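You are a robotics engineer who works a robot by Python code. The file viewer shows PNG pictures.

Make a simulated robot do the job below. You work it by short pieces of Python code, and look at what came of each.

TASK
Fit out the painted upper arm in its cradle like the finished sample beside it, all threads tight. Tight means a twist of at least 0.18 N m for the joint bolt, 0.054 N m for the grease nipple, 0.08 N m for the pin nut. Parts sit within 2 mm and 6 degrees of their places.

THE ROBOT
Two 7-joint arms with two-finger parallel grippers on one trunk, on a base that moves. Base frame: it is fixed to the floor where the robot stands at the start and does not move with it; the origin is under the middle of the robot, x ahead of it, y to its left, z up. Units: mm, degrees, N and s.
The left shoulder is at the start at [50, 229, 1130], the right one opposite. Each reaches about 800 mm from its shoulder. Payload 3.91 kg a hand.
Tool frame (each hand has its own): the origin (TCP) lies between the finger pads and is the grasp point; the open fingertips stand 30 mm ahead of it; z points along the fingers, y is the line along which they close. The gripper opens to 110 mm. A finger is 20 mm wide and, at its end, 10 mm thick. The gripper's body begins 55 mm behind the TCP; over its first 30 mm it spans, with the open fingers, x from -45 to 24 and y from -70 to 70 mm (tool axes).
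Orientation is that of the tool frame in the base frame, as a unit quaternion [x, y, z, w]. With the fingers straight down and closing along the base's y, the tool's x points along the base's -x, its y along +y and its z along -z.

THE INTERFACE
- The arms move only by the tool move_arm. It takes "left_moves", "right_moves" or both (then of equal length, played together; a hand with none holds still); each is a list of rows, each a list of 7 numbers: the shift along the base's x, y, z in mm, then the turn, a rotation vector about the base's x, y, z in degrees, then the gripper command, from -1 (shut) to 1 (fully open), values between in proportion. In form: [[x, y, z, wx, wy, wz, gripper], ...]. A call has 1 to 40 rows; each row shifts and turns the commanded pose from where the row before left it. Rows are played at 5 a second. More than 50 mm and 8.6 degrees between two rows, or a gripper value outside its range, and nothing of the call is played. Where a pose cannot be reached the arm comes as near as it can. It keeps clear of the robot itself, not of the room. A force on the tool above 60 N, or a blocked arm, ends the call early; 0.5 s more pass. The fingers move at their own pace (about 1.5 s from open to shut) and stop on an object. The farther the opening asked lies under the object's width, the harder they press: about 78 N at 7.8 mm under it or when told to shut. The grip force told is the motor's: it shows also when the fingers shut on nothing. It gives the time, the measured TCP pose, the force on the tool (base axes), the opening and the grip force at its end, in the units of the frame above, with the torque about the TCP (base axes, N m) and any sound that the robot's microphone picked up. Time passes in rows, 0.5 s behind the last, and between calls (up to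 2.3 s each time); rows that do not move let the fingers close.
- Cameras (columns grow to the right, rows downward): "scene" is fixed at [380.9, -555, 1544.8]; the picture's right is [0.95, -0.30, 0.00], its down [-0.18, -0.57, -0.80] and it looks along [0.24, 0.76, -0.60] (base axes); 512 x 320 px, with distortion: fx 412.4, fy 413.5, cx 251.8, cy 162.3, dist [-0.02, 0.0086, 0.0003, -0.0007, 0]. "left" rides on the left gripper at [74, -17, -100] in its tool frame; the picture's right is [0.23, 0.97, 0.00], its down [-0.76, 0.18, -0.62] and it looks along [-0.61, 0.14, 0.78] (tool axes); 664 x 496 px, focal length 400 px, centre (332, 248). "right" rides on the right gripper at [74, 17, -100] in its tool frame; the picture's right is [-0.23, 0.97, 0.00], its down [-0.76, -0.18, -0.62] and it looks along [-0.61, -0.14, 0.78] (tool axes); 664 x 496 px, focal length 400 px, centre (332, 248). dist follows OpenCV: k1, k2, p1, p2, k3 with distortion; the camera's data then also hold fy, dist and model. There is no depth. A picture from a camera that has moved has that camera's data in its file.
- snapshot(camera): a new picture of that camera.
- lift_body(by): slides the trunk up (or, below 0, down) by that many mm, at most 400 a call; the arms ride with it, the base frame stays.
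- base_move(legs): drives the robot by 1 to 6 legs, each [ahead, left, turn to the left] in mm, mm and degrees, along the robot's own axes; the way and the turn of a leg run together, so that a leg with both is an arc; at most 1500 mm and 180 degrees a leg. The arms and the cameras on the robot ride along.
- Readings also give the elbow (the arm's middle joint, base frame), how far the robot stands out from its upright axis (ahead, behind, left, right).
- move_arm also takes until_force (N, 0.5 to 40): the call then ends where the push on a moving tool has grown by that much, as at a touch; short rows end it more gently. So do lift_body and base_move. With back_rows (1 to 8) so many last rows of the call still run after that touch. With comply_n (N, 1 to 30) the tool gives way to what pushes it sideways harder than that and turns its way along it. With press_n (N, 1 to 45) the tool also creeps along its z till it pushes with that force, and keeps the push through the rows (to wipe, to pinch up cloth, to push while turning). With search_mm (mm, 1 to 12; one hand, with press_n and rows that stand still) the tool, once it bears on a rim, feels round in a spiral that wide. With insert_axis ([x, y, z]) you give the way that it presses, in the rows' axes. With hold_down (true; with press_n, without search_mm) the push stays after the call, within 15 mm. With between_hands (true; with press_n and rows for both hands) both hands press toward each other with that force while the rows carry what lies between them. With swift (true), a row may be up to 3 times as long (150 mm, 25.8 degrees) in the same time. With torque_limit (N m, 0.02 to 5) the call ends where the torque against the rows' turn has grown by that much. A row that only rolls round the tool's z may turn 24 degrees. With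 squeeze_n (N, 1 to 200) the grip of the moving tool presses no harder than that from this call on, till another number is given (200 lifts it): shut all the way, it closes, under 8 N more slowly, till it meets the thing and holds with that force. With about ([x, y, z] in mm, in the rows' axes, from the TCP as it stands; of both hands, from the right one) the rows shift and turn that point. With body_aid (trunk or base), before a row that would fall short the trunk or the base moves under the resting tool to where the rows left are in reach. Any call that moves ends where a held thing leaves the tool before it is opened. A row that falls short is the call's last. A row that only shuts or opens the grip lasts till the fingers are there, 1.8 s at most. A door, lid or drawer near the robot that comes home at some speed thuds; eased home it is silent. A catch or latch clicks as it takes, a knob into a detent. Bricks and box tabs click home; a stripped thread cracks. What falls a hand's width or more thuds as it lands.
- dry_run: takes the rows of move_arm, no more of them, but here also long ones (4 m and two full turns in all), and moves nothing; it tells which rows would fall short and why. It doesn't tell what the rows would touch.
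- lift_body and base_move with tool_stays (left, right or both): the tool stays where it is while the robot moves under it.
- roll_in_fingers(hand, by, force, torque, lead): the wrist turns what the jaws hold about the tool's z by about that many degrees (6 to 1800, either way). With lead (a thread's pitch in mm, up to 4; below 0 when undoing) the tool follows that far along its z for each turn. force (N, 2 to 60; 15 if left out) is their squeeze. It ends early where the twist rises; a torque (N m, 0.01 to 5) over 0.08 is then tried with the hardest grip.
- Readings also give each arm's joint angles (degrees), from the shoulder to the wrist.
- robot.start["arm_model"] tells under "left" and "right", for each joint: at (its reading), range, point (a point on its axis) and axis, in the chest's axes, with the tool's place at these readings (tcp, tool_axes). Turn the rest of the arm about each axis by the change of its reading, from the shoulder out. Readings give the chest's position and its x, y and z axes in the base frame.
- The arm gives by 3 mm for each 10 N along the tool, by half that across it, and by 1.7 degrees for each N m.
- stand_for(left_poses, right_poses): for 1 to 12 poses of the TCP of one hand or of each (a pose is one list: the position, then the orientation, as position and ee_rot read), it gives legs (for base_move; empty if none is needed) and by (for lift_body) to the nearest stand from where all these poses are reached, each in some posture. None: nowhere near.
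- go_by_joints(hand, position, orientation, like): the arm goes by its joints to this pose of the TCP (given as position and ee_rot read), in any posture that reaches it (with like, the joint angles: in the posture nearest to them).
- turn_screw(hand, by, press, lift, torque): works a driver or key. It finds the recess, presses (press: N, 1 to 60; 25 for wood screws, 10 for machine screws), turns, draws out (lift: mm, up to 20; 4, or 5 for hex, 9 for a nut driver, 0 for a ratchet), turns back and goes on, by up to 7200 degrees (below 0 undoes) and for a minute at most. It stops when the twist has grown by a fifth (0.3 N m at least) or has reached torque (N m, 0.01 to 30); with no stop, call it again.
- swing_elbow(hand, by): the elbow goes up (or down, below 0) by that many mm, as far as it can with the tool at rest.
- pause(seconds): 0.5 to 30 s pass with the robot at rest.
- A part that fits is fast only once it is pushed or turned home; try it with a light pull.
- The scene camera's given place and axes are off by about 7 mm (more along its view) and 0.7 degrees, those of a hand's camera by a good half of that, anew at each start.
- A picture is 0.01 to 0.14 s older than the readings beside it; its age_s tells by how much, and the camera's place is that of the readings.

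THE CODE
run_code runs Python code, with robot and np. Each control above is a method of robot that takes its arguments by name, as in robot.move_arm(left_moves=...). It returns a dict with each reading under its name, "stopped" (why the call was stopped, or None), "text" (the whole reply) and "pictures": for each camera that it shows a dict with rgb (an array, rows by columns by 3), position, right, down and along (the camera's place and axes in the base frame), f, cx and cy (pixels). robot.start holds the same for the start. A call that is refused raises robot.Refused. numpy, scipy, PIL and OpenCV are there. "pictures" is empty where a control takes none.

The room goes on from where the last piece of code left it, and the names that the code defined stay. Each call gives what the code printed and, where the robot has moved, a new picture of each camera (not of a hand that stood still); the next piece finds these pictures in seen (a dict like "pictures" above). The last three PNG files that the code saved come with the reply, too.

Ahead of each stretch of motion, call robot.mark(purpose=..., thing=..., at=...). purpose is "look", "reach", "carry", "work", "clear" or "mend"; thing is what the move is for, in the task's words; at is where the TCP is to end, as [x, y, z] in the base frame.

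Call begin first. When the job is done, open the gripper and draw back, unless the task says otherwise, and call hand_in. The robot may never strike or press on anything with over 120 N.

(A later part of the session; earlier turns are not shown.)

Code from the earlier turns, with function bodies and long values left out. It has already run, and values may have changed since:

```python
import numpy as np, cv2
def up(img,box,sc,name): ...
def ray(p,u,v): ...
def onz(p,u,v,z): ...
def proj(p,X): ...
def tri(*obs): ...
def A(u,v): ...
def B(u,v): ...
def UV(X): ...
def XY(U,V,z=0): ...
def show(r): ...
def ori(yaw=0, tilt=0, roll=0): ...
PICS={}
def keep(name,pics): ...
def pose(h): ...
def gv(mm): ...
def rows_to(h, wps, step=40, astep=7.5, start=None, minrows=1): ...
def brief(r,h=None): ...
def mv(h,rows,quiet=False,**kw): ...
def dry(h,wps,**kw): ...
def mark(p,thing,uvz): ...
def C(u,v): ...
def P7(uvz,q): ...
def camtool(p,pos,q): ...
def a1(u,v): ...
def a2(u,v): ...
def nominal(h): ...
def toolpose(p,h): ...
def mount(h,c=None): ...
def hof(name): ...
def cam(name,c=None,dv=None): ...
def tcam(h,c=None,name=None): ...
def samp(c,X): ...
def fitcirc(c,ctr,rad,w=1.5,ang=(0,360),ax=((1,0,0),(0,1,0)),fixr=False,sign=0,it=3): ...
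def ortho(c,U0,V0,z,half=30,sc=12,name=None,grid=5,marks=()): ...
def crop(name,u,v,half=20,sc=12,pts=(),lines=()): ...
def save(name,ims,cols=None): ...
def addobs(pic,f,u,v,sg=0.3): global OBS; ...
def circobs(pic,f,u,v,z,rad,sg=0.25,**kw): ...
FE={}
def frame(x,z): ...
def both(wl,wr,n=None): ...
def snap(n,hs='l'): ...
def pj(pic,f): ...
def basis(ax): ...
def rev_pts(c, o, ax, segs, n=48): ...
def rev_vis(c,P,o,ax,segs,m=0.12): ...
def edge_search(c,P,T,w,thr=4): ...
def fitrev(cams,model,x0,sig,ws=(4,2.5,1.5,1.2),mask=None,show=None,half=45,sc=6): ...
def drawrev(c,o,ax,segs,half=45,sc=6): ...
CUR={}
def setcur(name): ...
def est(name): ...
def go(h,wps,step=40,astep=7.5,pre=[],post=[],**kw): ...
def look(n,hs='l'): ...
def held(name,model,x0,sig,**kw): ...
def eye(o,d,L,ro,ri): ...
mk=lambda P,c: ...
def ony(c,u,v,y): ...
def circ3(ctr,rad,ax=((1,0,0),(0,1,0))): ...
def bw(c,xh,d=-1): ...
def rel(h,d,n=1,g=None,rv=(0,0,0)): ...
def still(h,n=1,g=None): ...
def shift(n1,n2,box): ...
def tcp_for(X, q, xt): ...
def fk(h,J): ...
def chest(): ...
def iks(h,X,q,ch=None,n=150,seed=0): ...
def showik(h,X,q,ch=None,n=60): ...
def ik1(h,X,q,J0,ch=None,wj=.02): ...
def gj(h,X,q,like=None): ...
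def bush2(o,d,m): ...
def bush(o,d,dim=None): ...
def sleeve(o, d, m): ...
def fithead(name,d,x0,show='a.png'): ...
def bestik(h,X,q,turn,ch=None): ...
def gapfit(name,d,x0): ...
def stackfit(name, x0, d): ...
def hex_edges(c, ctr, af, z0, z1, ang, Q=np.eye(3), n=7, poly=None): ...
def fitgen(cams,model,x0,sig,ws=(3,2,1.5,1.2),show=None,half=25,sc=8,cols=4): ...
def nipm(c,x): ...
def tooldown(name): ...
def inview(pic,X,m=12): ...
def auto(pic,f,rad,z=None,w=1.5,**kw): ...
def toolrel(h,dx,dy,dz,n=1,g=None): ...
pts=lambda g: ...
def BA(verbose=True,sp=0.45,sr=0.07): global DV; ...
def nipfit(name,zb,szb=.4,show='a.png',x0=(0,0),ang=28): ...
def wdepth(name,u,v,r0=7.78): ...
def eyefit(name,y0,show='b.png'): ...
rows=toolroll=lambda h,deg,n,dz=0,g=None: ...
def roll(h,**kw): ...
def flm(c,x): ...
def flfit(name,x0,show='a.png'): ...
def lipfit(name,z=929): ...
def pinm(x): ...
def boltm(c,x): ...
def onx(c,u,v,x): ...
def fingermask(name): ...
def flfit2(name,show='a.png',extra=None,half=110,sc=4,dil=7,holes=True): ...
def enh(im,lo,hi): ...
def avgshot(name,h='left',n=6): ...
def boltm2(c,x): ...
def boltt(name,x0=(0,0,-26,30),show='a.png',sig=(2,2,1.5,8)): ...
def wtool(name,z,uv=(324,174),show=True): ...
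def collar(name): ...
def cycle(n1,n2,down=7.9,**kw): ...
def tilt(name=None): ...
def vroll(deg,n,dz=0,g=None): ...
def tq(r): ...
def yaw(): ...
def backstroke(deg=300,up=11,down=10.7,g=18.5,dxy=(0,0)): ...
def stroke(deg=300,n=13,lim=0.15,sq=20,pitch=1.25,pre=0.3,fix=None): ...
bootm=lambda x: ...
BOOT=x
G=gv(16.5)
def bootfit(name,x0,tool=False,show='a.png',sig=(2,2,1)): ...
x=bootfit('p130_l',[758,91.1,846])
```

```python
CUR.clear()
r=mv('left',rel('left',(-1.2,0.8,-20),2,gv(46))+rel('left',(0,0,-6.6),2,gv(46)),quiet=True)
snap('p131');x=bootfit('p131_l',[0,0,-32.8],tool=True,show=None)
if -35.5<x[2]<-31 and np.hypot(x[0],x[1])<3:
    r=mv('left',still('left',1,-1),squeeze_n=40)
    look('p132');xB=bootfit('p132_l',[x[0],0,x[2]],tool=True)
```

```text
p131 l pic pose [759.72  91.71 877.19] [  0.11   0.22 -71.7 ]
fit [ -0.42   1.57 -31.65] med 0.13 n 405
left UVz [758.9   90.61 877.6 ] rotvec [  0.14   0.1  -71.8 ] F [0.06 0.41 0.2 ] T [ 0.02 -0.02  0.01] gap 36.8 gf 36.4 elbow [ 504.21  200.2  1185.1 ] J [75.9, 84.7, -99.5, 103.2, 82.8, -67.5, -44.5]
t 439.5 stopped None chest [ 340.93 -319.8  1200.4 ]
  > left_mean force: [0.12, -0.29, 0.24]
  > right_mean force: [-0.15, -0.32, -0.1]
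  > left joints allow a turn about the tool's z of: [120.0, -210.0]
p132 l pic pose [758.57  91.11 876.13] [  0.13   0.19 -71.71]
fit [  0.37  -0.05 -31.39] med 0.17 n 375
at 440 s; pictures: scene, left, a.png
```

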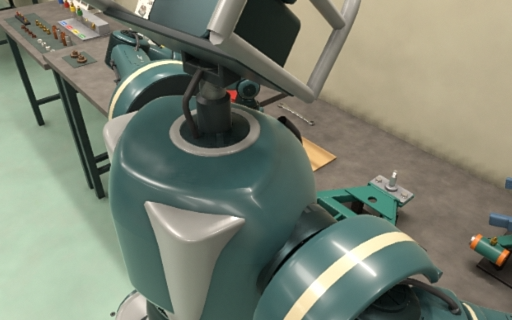

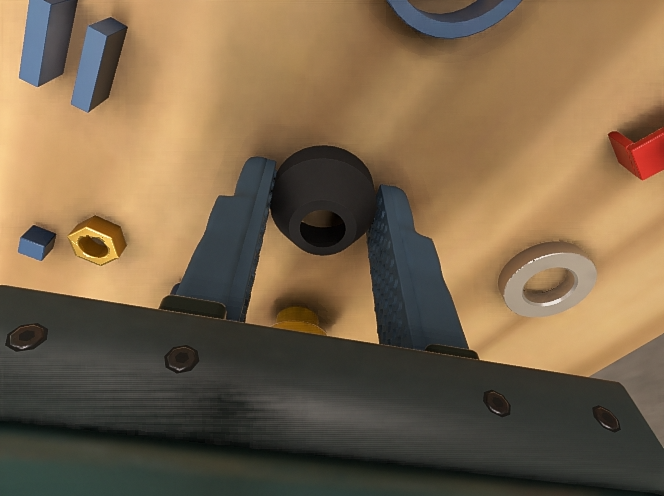

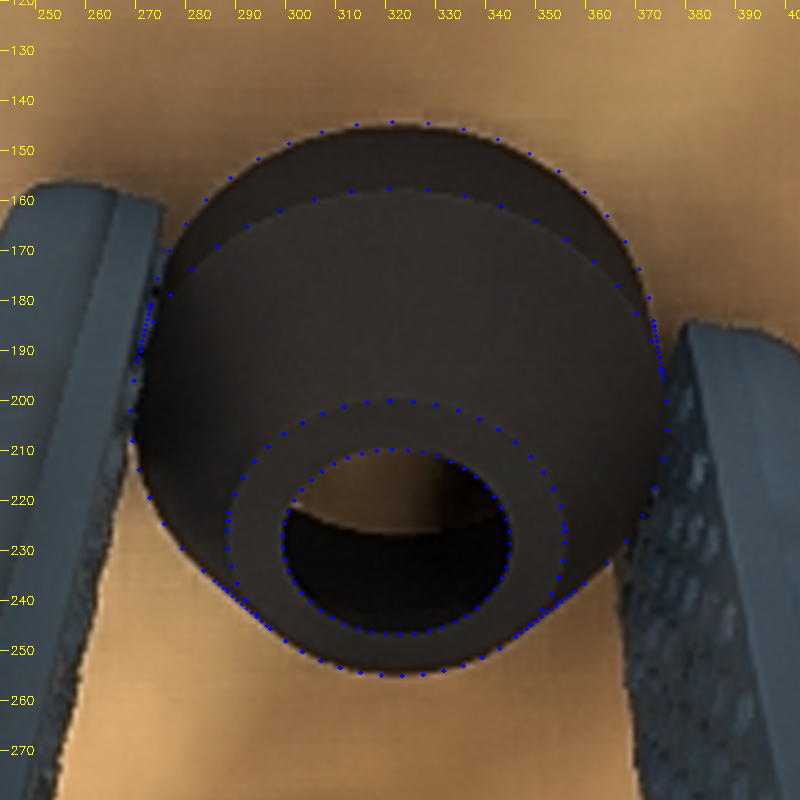

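```python
xt=[xB[0],-xB[1],-xB[2]]
T=tcp_for([868.0,-305.9,917.7],ori(-37),xt);print(T)
mark('carry','boot',T)
r=go('left',[((758.7,90.8,905),ori(-72),-1,14),((775,45,975),ori(-66),-1,35),((855,-250,1025),ori(-42),-1,38),((T[0],T[1],1022),ori(-37),-1,28),((T[0],T[1],1007),ori(-37),-1,8)])
look('p133','lr')
xB2=bootfit('p133_l',xB,tool=True,show=None)
c=cam('p133_l');print(c['P'],c['P']+c['Q']@xt)
x=flfit2('p133_l',show='b.png',extra=[(322,200,62)],holes=False,half=170,sc=3)
cr=cam('p133_r');uv=proj(cr,[868,-306,975])[0]
save('a.png',[crop('p133_l',323,170,(100,100),4),crop('p133_r',uv[0],uv[1]+10,(60,60),7)],2)
```

```text
[ 868.26 -306.17  949.09]
left UVz [ 868.16 -306.33 1008.4 ] rotvec [ -0.25  -0.07 -37.06] F [ 0.11 -0.8   0.1 ] T [-0.01  0.    0.01] gap 36.8 gf 36.2 elbow [ 725.4   -42.75 1205.3 ] J [90.9, 21.8, -92.0, 79.9, 91.2, -88.3, 28.3]
t 444.2 stopped None chest [ 341.63 -319.12 1200.8 ]
  > left joints allow a turn about the tool's z of: [200.0, -140.0]
p133 l pic pose [ 868.38 -306.41 1008.03] [ -0.27  -0.15 -37.02]
p133 r pic pose [ 841.1  -550.92 1060.05] [ 50.81  62.5  -66.62]
fit [  0.41  -0.04 -31.33] med 0.17 n 365
[ 868.27 -306.37 1008.21] [ 868.02 -306.25  976.82]
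fit [ 867.95 -305.5   917.71    0.37    0.      0.     10.1 ] med 0.08 n 51
at 444 s; pictures: scene, left, b.png, a.png
```

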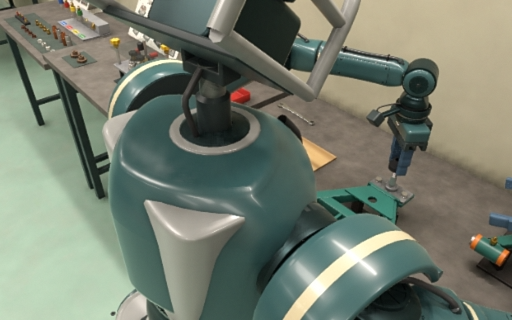

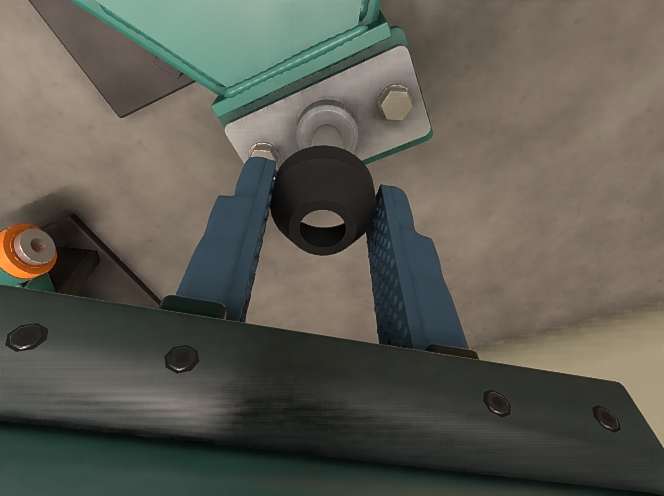

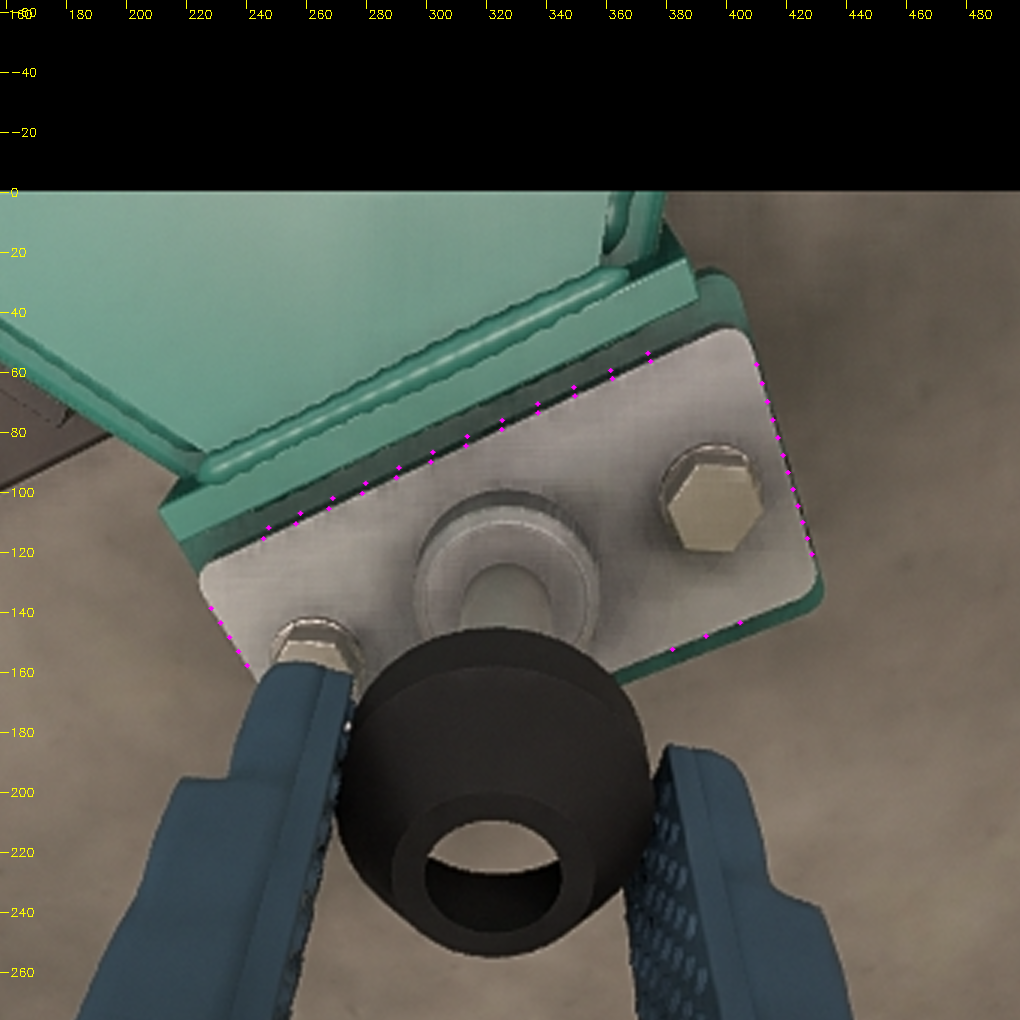

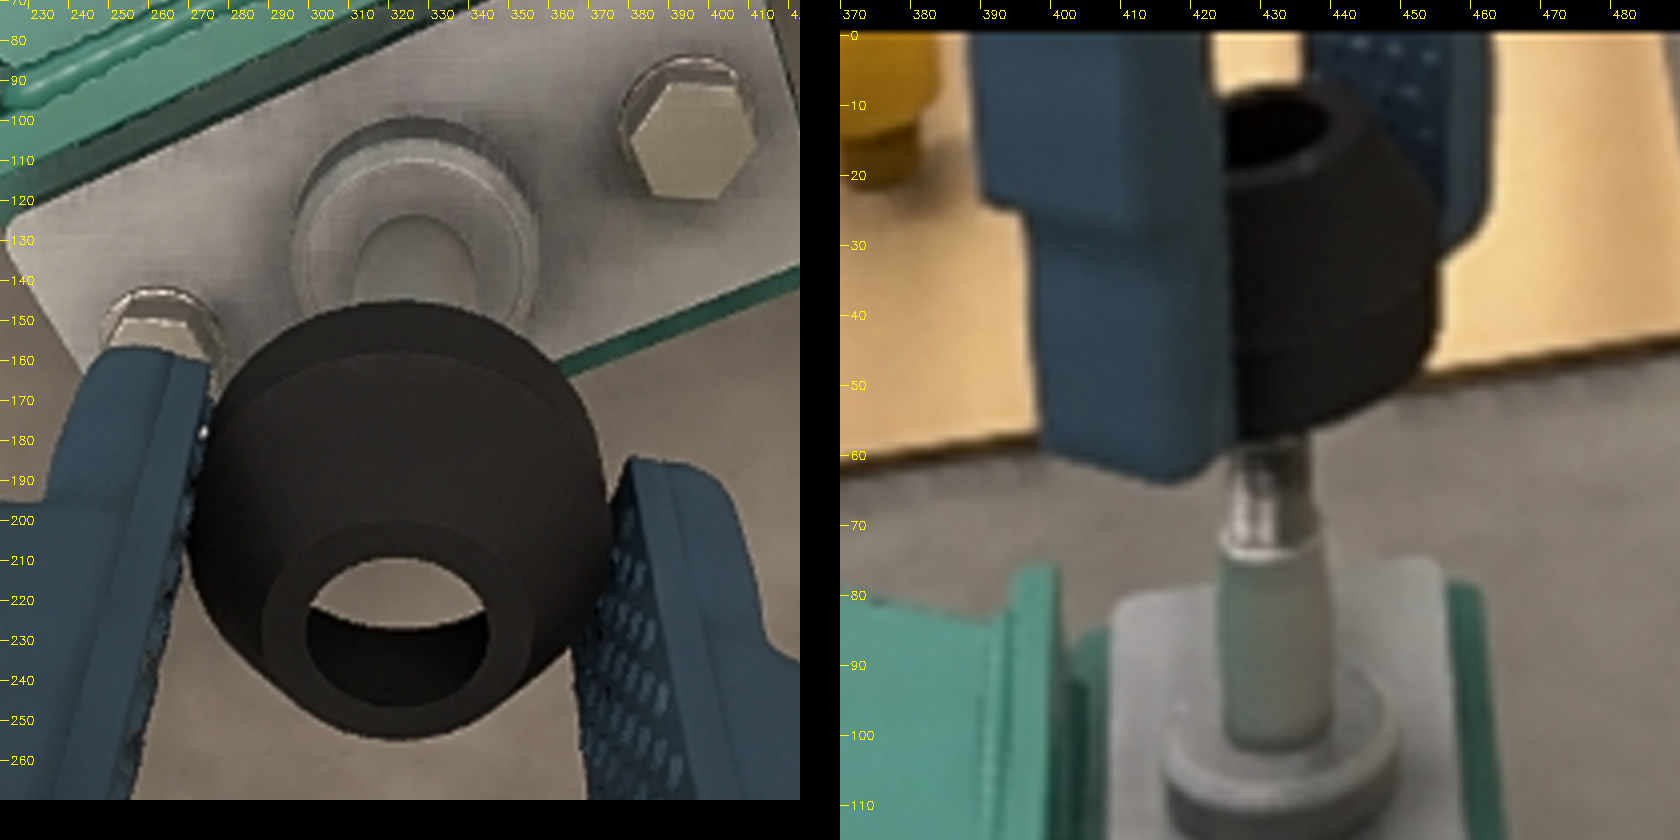

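```python
CUR.clear()
r=mv('left',rel('left',(0,0.5,-15),3)+rel('left',(0,0,-27),6),until_force=3)
look('p134','lr')
c=cam('p134_l');print(c['P'],c['P']+c['Q']@xt)
x=flfit2('p134_l',show=None,extra=[(322,200,62),(322,260,30)],holes=False,half=170,sc=3)
save('a.png',[crop('p134_l',323,215,(65,65),7),crop('p134_r',432,85,(55,55),8)],2)
```

```text
left UVz [ 867.76 -305.19  967.  ] rotvec [ -0.25  -0.07 -37.06] F [-0.22 -0.56  0.1 ] T [ 0.01 -0.01  0.  ] gap 36.8 gf 37.4 elbow [ 726.33  -44.21 1188.7 ] J [87.8, 21.6, -94.9, 79.7, 89.1, -83.8, 28.3]
t 446.5 stopped None chest [ 340.82 -319.   1200.8 ]
  > left joints allow a turn about the tool's z of: [200.0, -140.0]
p134 l pic pose [ 867.69 -305.43  965.84] [ -0.22  -0.09 -36.97]
p134 r pic pose [ 841.09 -550.93 1060.06] [ 50.81  62.5  -66.62]
[ 867.73 -305.31  966.42] [ 867.46 -305.18  935.03]
fit [ 868.24 -305.09  917.91    0.3    -0.02   -0.73   10.14] med 0.05 n 56
at 446 s; pictures: scene, left, a.png
```

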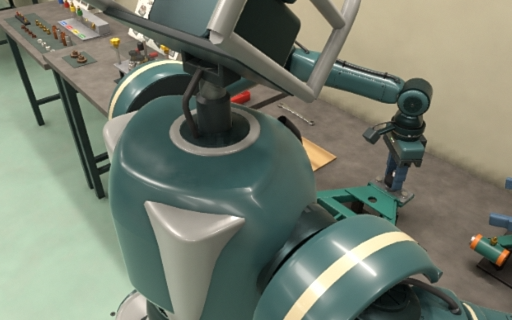

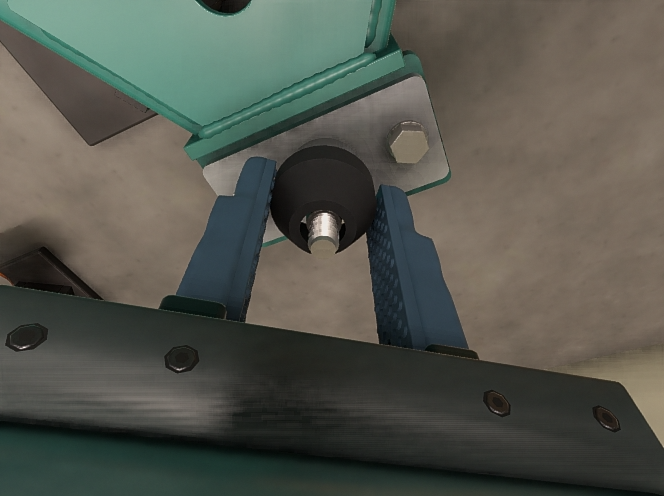

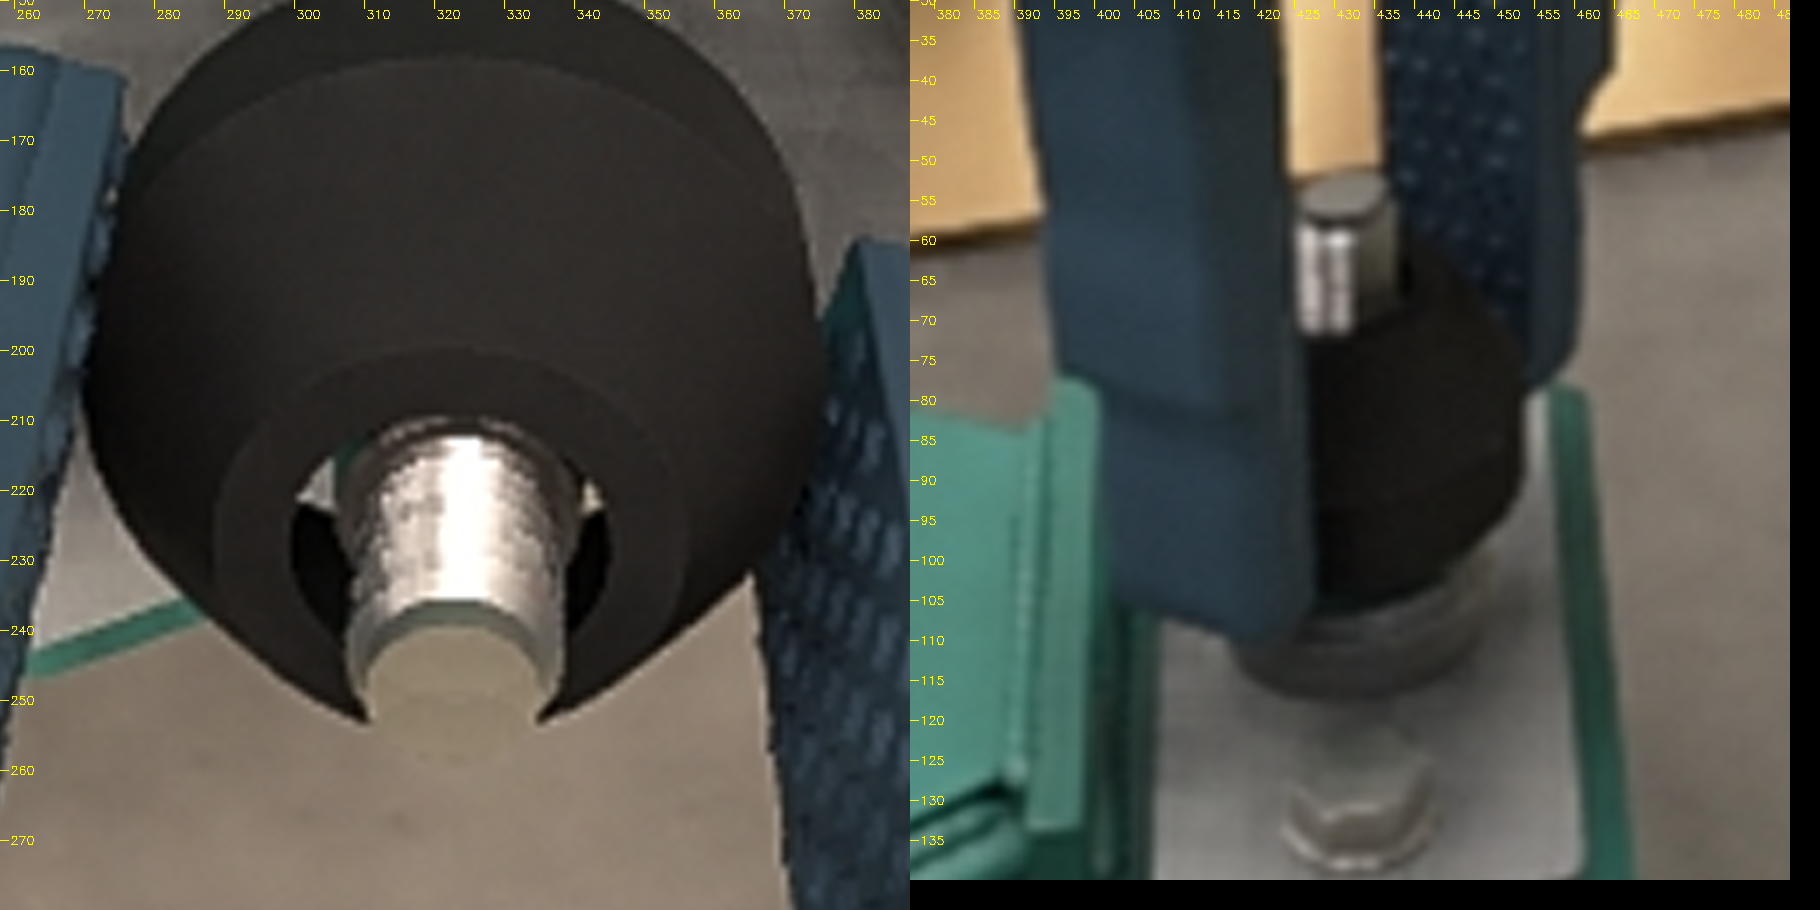

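```python
mark('work','boot',(868.2,-305.5,949))
CUR.clear()
r=mv('left',rel('left',(0.55,0,-2),1)+rel('left',(0,0,-18),15),until_force=4)
look('p135','lr')
c=cam('p135_l');print(c['P'],c['P']+c['Q']@xt)
x=flfit2('p135_l',show=None,extra=[(322,200,62),(322,260,30)],holes=False,half=170,sc=3)
xB2=bootfit('p135_l',xB,tool=True,show=None)
save('a.png',[crop('p135_l',323,200,(75,75),6),crop('p135_r',432,95,(55,55),8)],2)
```

```text
left UVz [ 867.82 -304.78  951.  ] rotvec [ -0.25  -0.07 -37.06] F [-0.71 -0.15  0.4 ] T [0.   0.01 0.  ] gap 36.8 gf 36.3 elbow [ 727.56  -41.15 1179.7 ] J [86.2, 21.4, -95.3, 79.0, 87.9, -82.5, 28.1]
t 450.1 stopped stopped in row 16 (left hand): the force on the tool changed by as much as was asked; the commanded pose now lies on the row's line, as far along as the tool got chest [ 340.82 -319.   1200.8 ]
  > left joints allow a turn about the tool's z of: [200.0, -140.0]
  > stopped in row 16 (left hand): the force on the tool changed by as much as was asked; the commanded pose now lies on the row's line, as far along as the tool got
p135 l pic pose [ 868.21 -304.4   950.87] [ -0.3   -0.02 -36.98]
p135 r pic pose [ 841.09 -550.93 1059.96] [ 50.81  62.5  -66.62]
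[ 868.01 -304.59  950.93] [ 867.73 -304.47  919.54]
fit [ 868.   -304.74  918.01    0.26   -0.14   -0.61   10.25] med 0.07 n 55
fit [  0.27  -0.04 -31.43] med 0.17 n 343
at 450 s; pictures: scene, left, a.png
```

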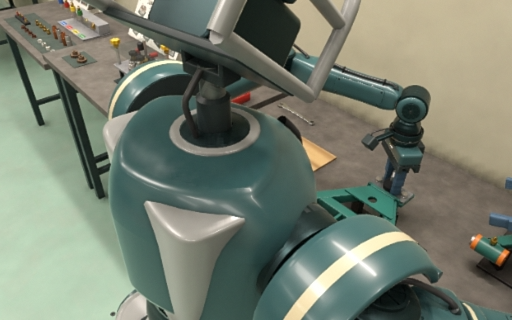

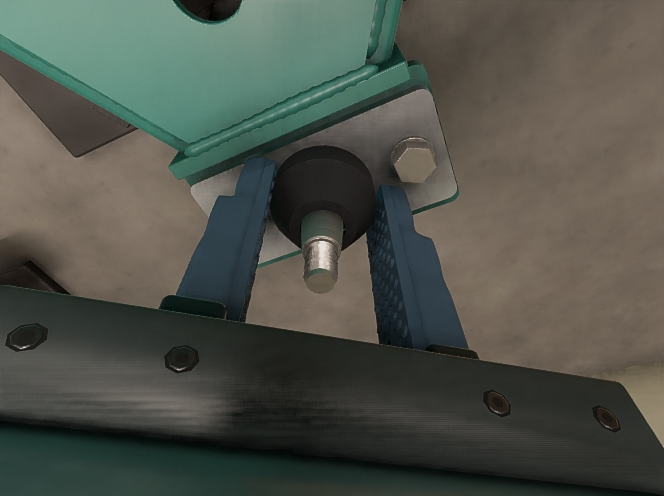

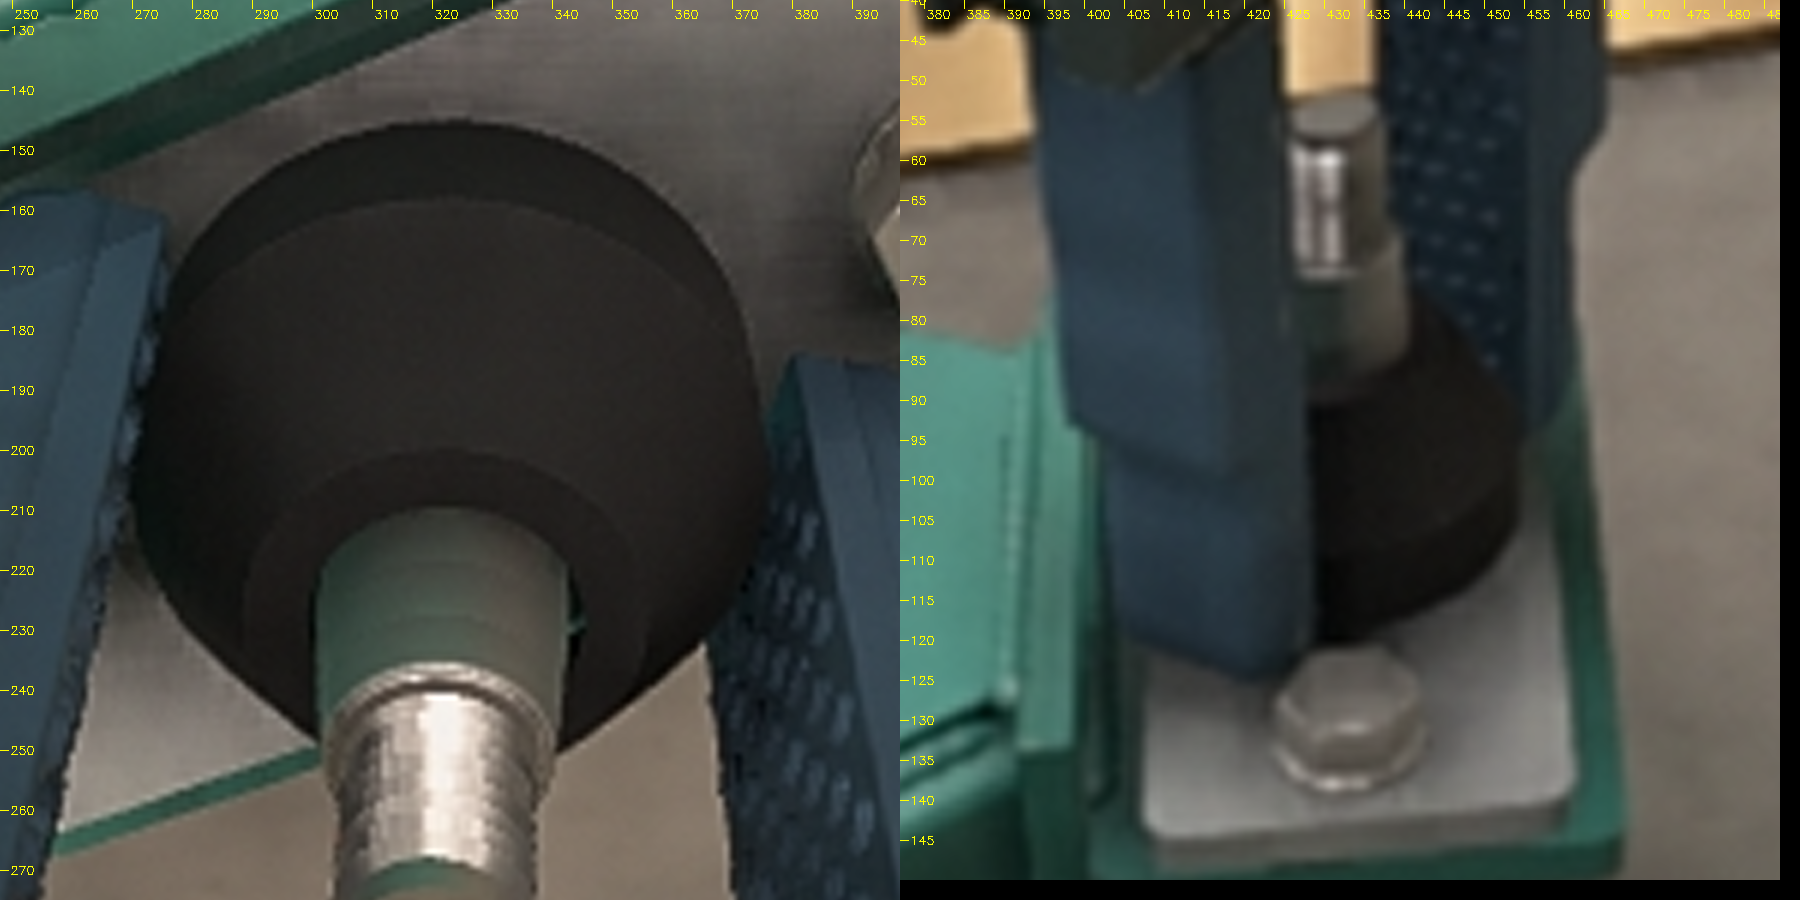

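```python
CUR.clear()
r=mv('left',rel('left',(0,0,-11),14),until_force=18)
look('p136','lr')
c=cam('p136_l');print(c['P'],c['P']+c['Q']@xt)
x=flfit2('p136_l',show=None,extra=[(322,200,62),(322,260,30)],holes=False,half=170,sc=3)
xB2=bootfit('p136_l',xB,tool=True,show=None)
save('a.png',[crop('p136_l',323,200,(75,75),6),crop('p136_r',432,95,(55,55),8)],2)
```

```text
left UVz [ 867.8  -304.56  949.  ] rotvec [ -0.14  -0.09 -36.95] F [-2.8  -0.27  2.7 ] T [ 0.01 -0.04  0.02] gap 36.8 gf 36.6 elbow [ 727.81  -45.34 1179.7 ] J [85.9, 21.2, -95.1, 78.6, 87.7, -82.7, 27.9]
t 453.6 stopped stopped in row 14 (left hand): the force on the tool changed by as much as was asked; the commanded pose now lies on the row's line, as far along as the tool got chest [ 340.28 -319.   1200.7 ]
  > left joints allow a turn about the tool's z of: [200.0, -140.0]
  > heard: snap
  > stopped in row 14 (left hand): the force on the tool changed by as much as was asked; the commanded pose now lies on the row's line, as far along as the tool got
p136 l pic pose [ 868.58 -304.24  949.74] [ -0.18  -0.02 -36.84]
p136 r pic pose [ 840.61 -550.92 1060.64] [ 50.83  62.48 -66.59]
[ 868.19 -304.4   949.37] [ 867.92 -304.22  917.98]
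fit [ 867.97 -304.25  917.59    0.29   -0.21   -0.63   10.28] med 0.08 n 53
fit [  0.23  -0.03 -31.53] med 0.14 n 347
at 454 s; pictures: scene, a.png
```

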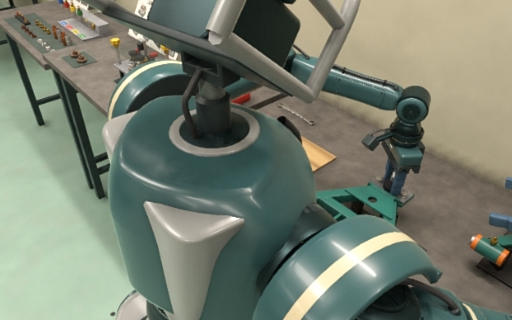

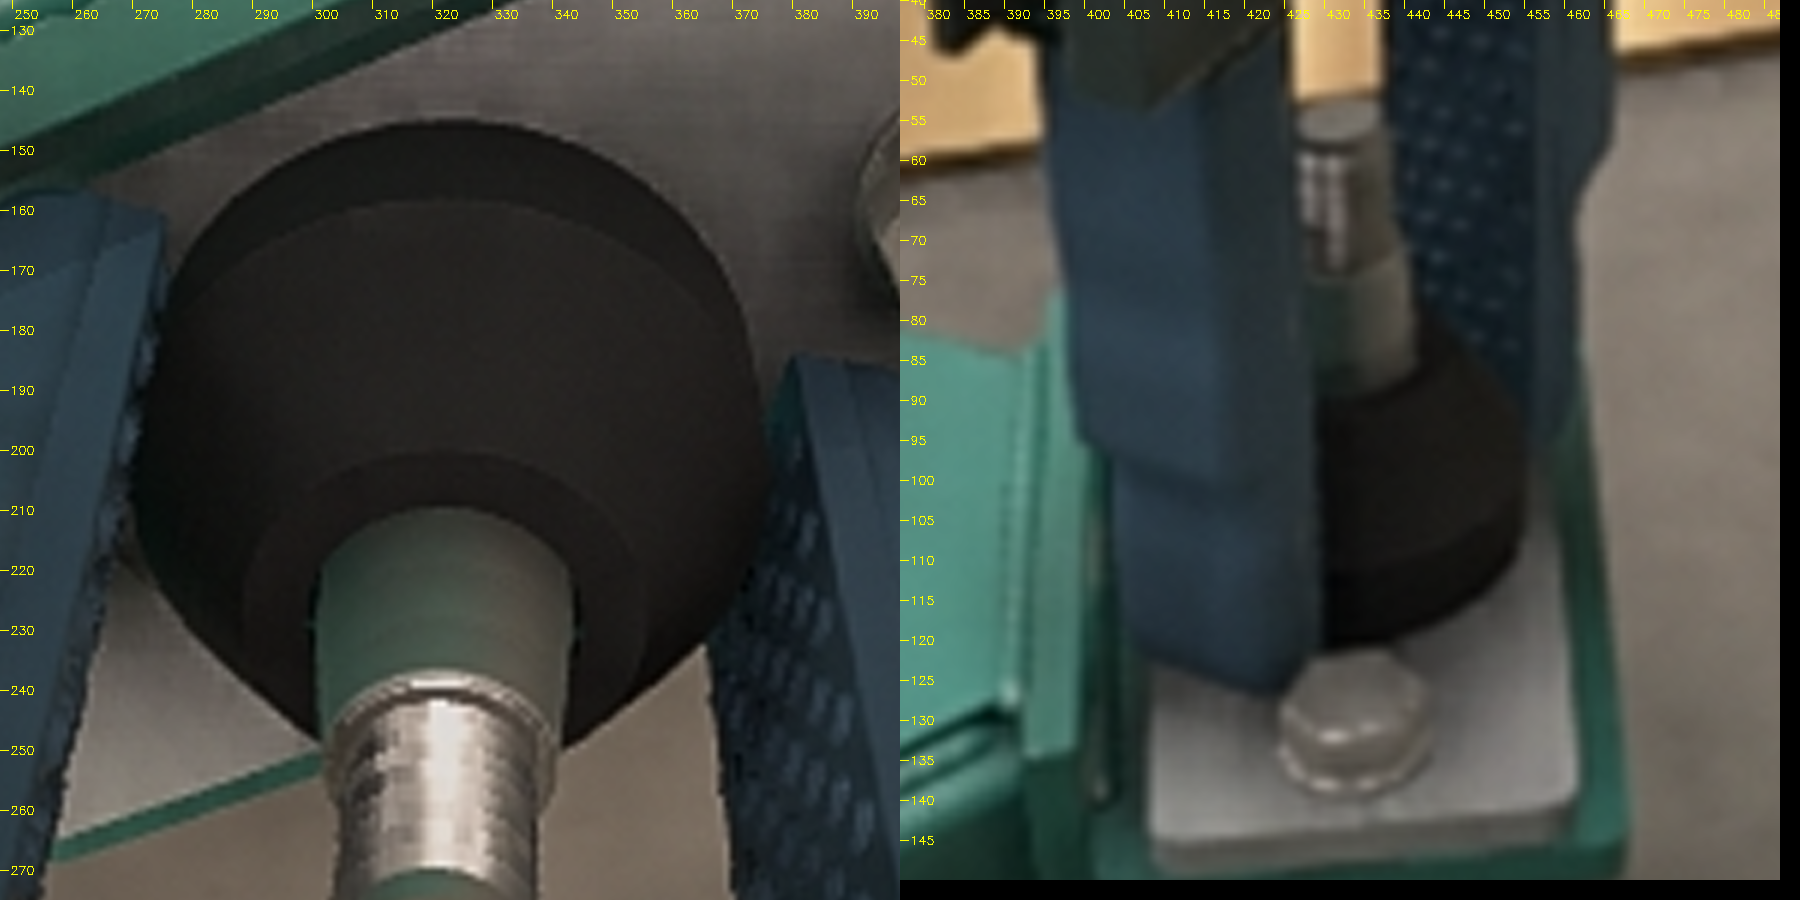

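```python
CUR.clear()
r=mv('left',rel('left',(0,0,3.2),3)+still('left',2))
nutm=lambda c,x: hex_edges(c,x[:2],x[2],x[3],x[4],x[5])
for n in ('p96_l','p115_l','p130_l','p132_l'):
    c=cam(n);print(n,proj(c,FE['nut']))
save('a.png',[crop(n,*proj(cam(n),FE['nut'])[0],40,6) for n in ('p96_l','p115_l','p130_l','p132_l')],4)
save('b.png',[ortho(cam('p115_l'),692.7,27,853,16,25)])
```

```text
left UVz [ 867.8  -304.56  949.  ] rotvec [ -0.14  -0.09 -37.06] F [-1.11 -3.54 -3.6 ] T [-0.03 -0.01  0.07] gap 36.8 gf 36.8 elbow [ 725.77  -45.06 1176.3 ] J [85.9, 21.4, -95.0, 78.9, 87.7, -82.6, 28.1]
t 454.6 stopped None chest [ 341.02 -319.3  1200.8 ]
  > left_mean force: [0.5, -3.26, -3.54]
  > right_mean force: [0.27, -0.08, 0.17]
  > left joints allow a turn about the tool's z of: [200.0, -140.0]
p96_l [[509.65 221.32]]
p115_l [[327.75  61.94]]
p130_l [[120.91 203.98]]
p132_l [[ 93.63 245.52]]
at 455 s; pictures: scene, a.png, b.png
```

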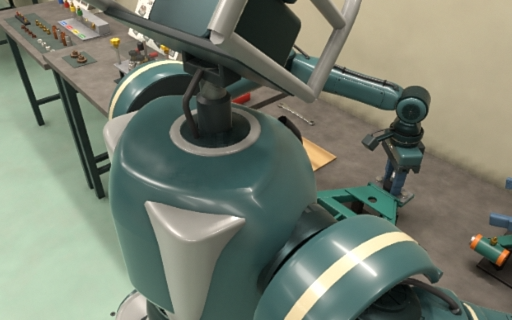

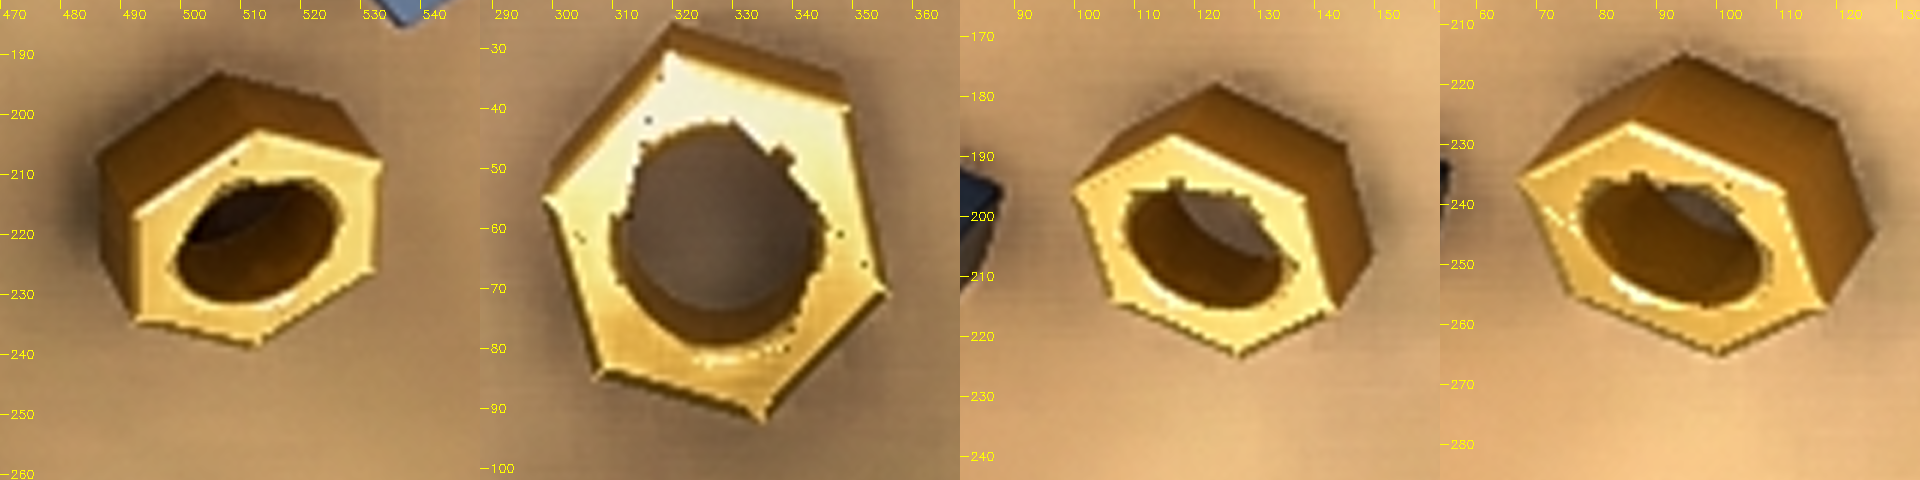

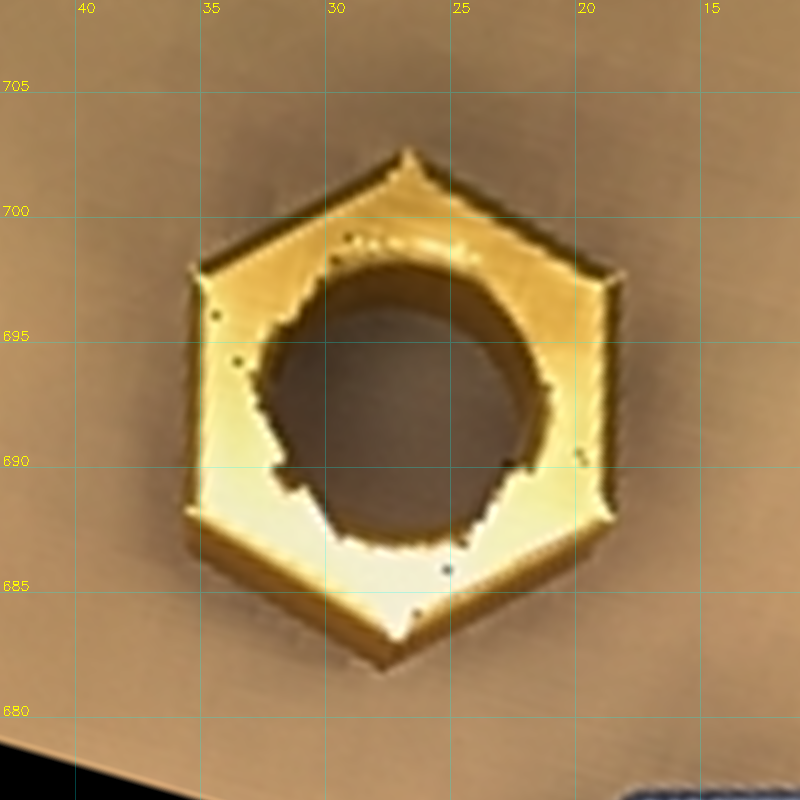

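```python
for n in ('p96_l','p115_l','p130_l','p132_l'):
    xn=fitgen([cam(n)],nutm,[692.7,27,17,846,854,30],[2,2,.5,.1,1,5],ws=(5,3,2,1.5,1.2))
c=cam('p96_l');print([onz(c,*p,846.2) for p in ((592,265),(603,260),(620,250))],[onz(c,*p,853.6) for p in((538,153),(523,168),(540,185),(557,172))])
c=cam('p130_l');print([onz(c,*p,846.2) for p in ((70,50),(82,57),(102,46),(112,72),(126,79),(140,67))])
mark('clear','boot',(868,-305,1010))
CUR.clear();G=gv(43)
r=mv('left',rel('left',(0,0,-1.4),1,G)+still('left',1,G)+rel('left',(0,0,6),1,G)+rel('left',(0,0,22),1,G)+rel('left',(0,0,34),1,G),quiet=True)
look('p137')
mark('reach','pin nut',(692.7,27,877.5))
r=go('left',[((835,-245,1020),ori(-22),gv(27),30),((715,-20,985),ori(50),gv(27),35),((692.7,27,940),ori(60),gv(27),30),((692.7,27,895),ori(60),gv(27),15)],astep=8.4)
look('p138')
xn=fitgen([cam('p138_l')],nutm,[692.7,27,17,846,854,30],[2,2,.3,.5,.5,5],ws=(5,3,2,1.5,1.2),show='a.png',half=35,sc=12);print(cam('p138_l')['P'])
save('b.png',PICS['p137_l']['rgb'])
```

```text
fit [691.82  26.88  16.63 846.   853.61  28.72] med 0.13 n 89
fit [692.92  26.81  16.05 846.01 852.22  30.62] med 0.25 n 90
fit [693.45  27.56  16.42 846.   853.82  28.7 ] med 0.16 n 93
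fit [692.85  27.34  16.8  846.   853.94  28.68] med 0.08 n 90
[array([679.4 ,  84.98, 846.2 ]), array([674.3 ,  85.68, 846.2 ]), array([666.05,  85.31, 846.2 ])] [array([668.59,   6.19, 853.6 ]), array([675.72,   7.76, 853.6 ]), array([674.89,  19.43, 853.6 ]), array([667.44,  18.89, 853.6 ])]
[array([658.99,  78.47, 846.2 ]), array([663.17,  78.31, 846.2 ]), array([668.55,  86.01, 846.2 ]), array([673.78,  78.78, 846.2 ]), array([678.89,  79.02, 846.2 ]), array([682.19,  86.13, 846.2 ])]
p137 l pic pose [ 868.16 -305.48 1013.04] [ -0.24  -0.01 -37.08]
left UVz [691.3   27.65 893.9 ] rotvec [ 0.05  0.24 59.65] F [ 0.24 -0.21  0.  ] T [-0.01  0.03  0.01] gap 27.3 gf 0.0 elbow [ 474.78  207.45 1191.5 ] J [76.8, 90.2, -101.2, 123.9, 76.0, -70.0, 103.0]
t 460.0 stopped None chest [ 341.52 -319.39 1199.2 ]
  > left joints allow a turn about the tool's z of: [270.0, -60.0]
p138 l pic pose [691.06  26.67 894.69] [ 0.02  0.25 59.75]
fit [691.06  26.6   16.24 845.81 853.93  29.48] med 0.19 n 88
[691.18  27.16 894.3 ]
at 460 s; pictures: scene, left, a.png, b.png
```

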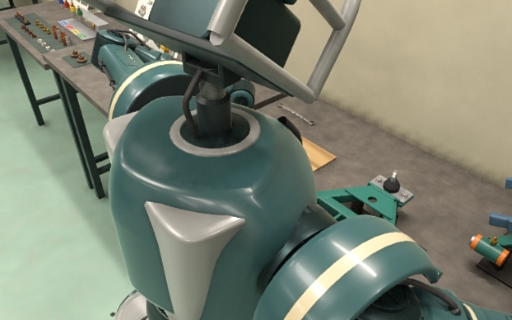

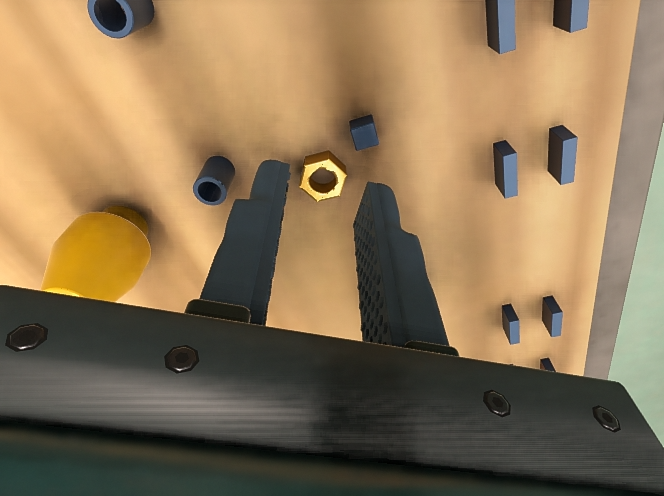

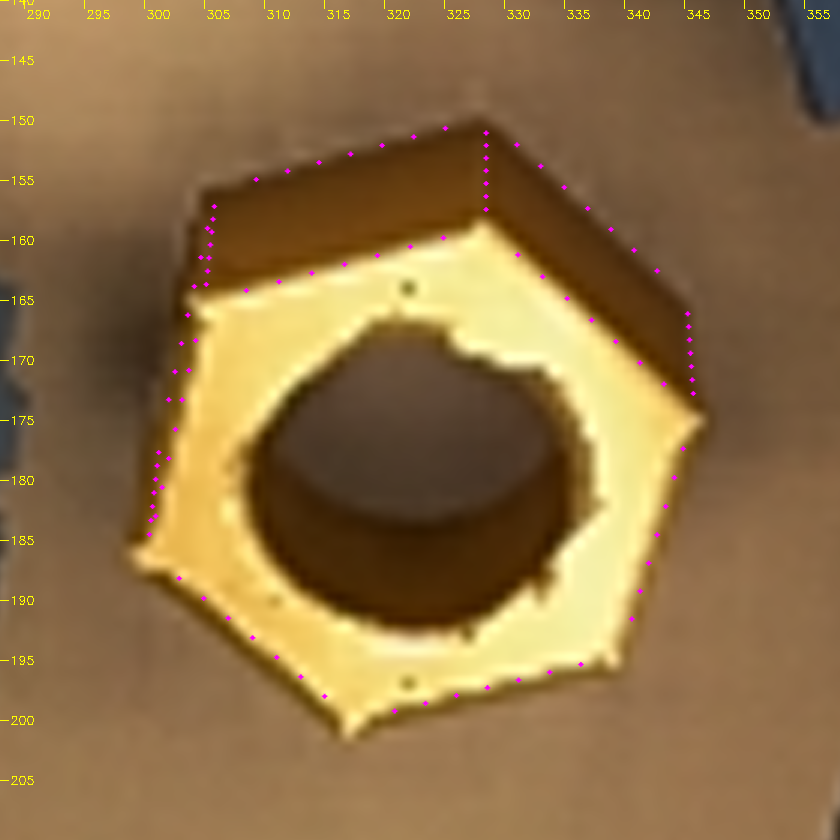

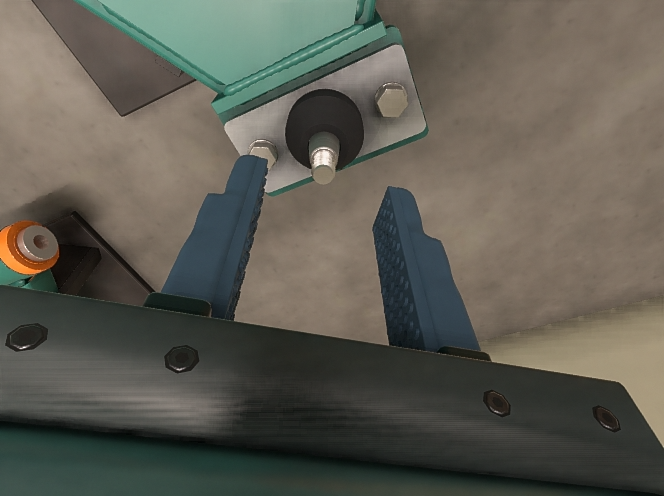

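```python
CUR.clear()
r=mv('left',rel('left',(-0.1,-0.4,-12),2,gv(23))+rel('left',(0,0,-4.2),2,gv(23)),quiet=True)
snap('p139')
nutm2=lambda c,x: hex_edges(c,x[:2],16.6,x[2]-8,x[2],x[3])
def nutt(name,x0=(0,0,-24,30),sig=(2,2,.7,8),show='a.png'):
    return fitgen([tooldown(name)],nutm2,x0,sig,ws=(4,3,2,1.5,1.2),show=show,half=38,sc=11)
x=nutt('p139_l',(0,0,cam('p139_l')['P'][2]*-1+854,30),show='b.png')
if abs(x[0])<1.0 and abs(x[1])<2:
    r=mv('left',still('left',1,-1),squeeze_n=25)
    look('p140');xN=nutt('p140_l',(x[0],0,x[2],30))
```

```text
p139 l pic pose [693.2   26.75 878.2 ] [ 0.11  0.21 60.18]
fit [  0.23  -0.88 -25.92  29.47] med 0.27 n 88
left UVz [692.07  26.9  877.4 ] rotvec [-0.09  0.14 59.97] F [-0.69  0.17 -0.2 ] T [ 0.02 -0.01  0.01] gap 16.3 gf 22.0 elbow [ 485.   207.1 1191.9] J [75.0, 88.8, -102.3, 122.4, 74.4, -67.5, 104.0]
t 462.1 stopped None chest [ 341.39 -319.45 1199.2 ]
  > left_mean force: [0.36, 0.2, 0.34]
  > right_mean force: [0.1, 0.02, -0.16]
  > left joints allow a turn about the tool's z of: [270.0, -60.0]
p140 l pic pose [693.08  26.67 878.18] [ 0.1   0.22 60.17]
fit [ -0.5   -0.68 -26.97  30.88] med 0.3 n 87
at 462 s; pictures: scene, left, b.png, a.png
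```

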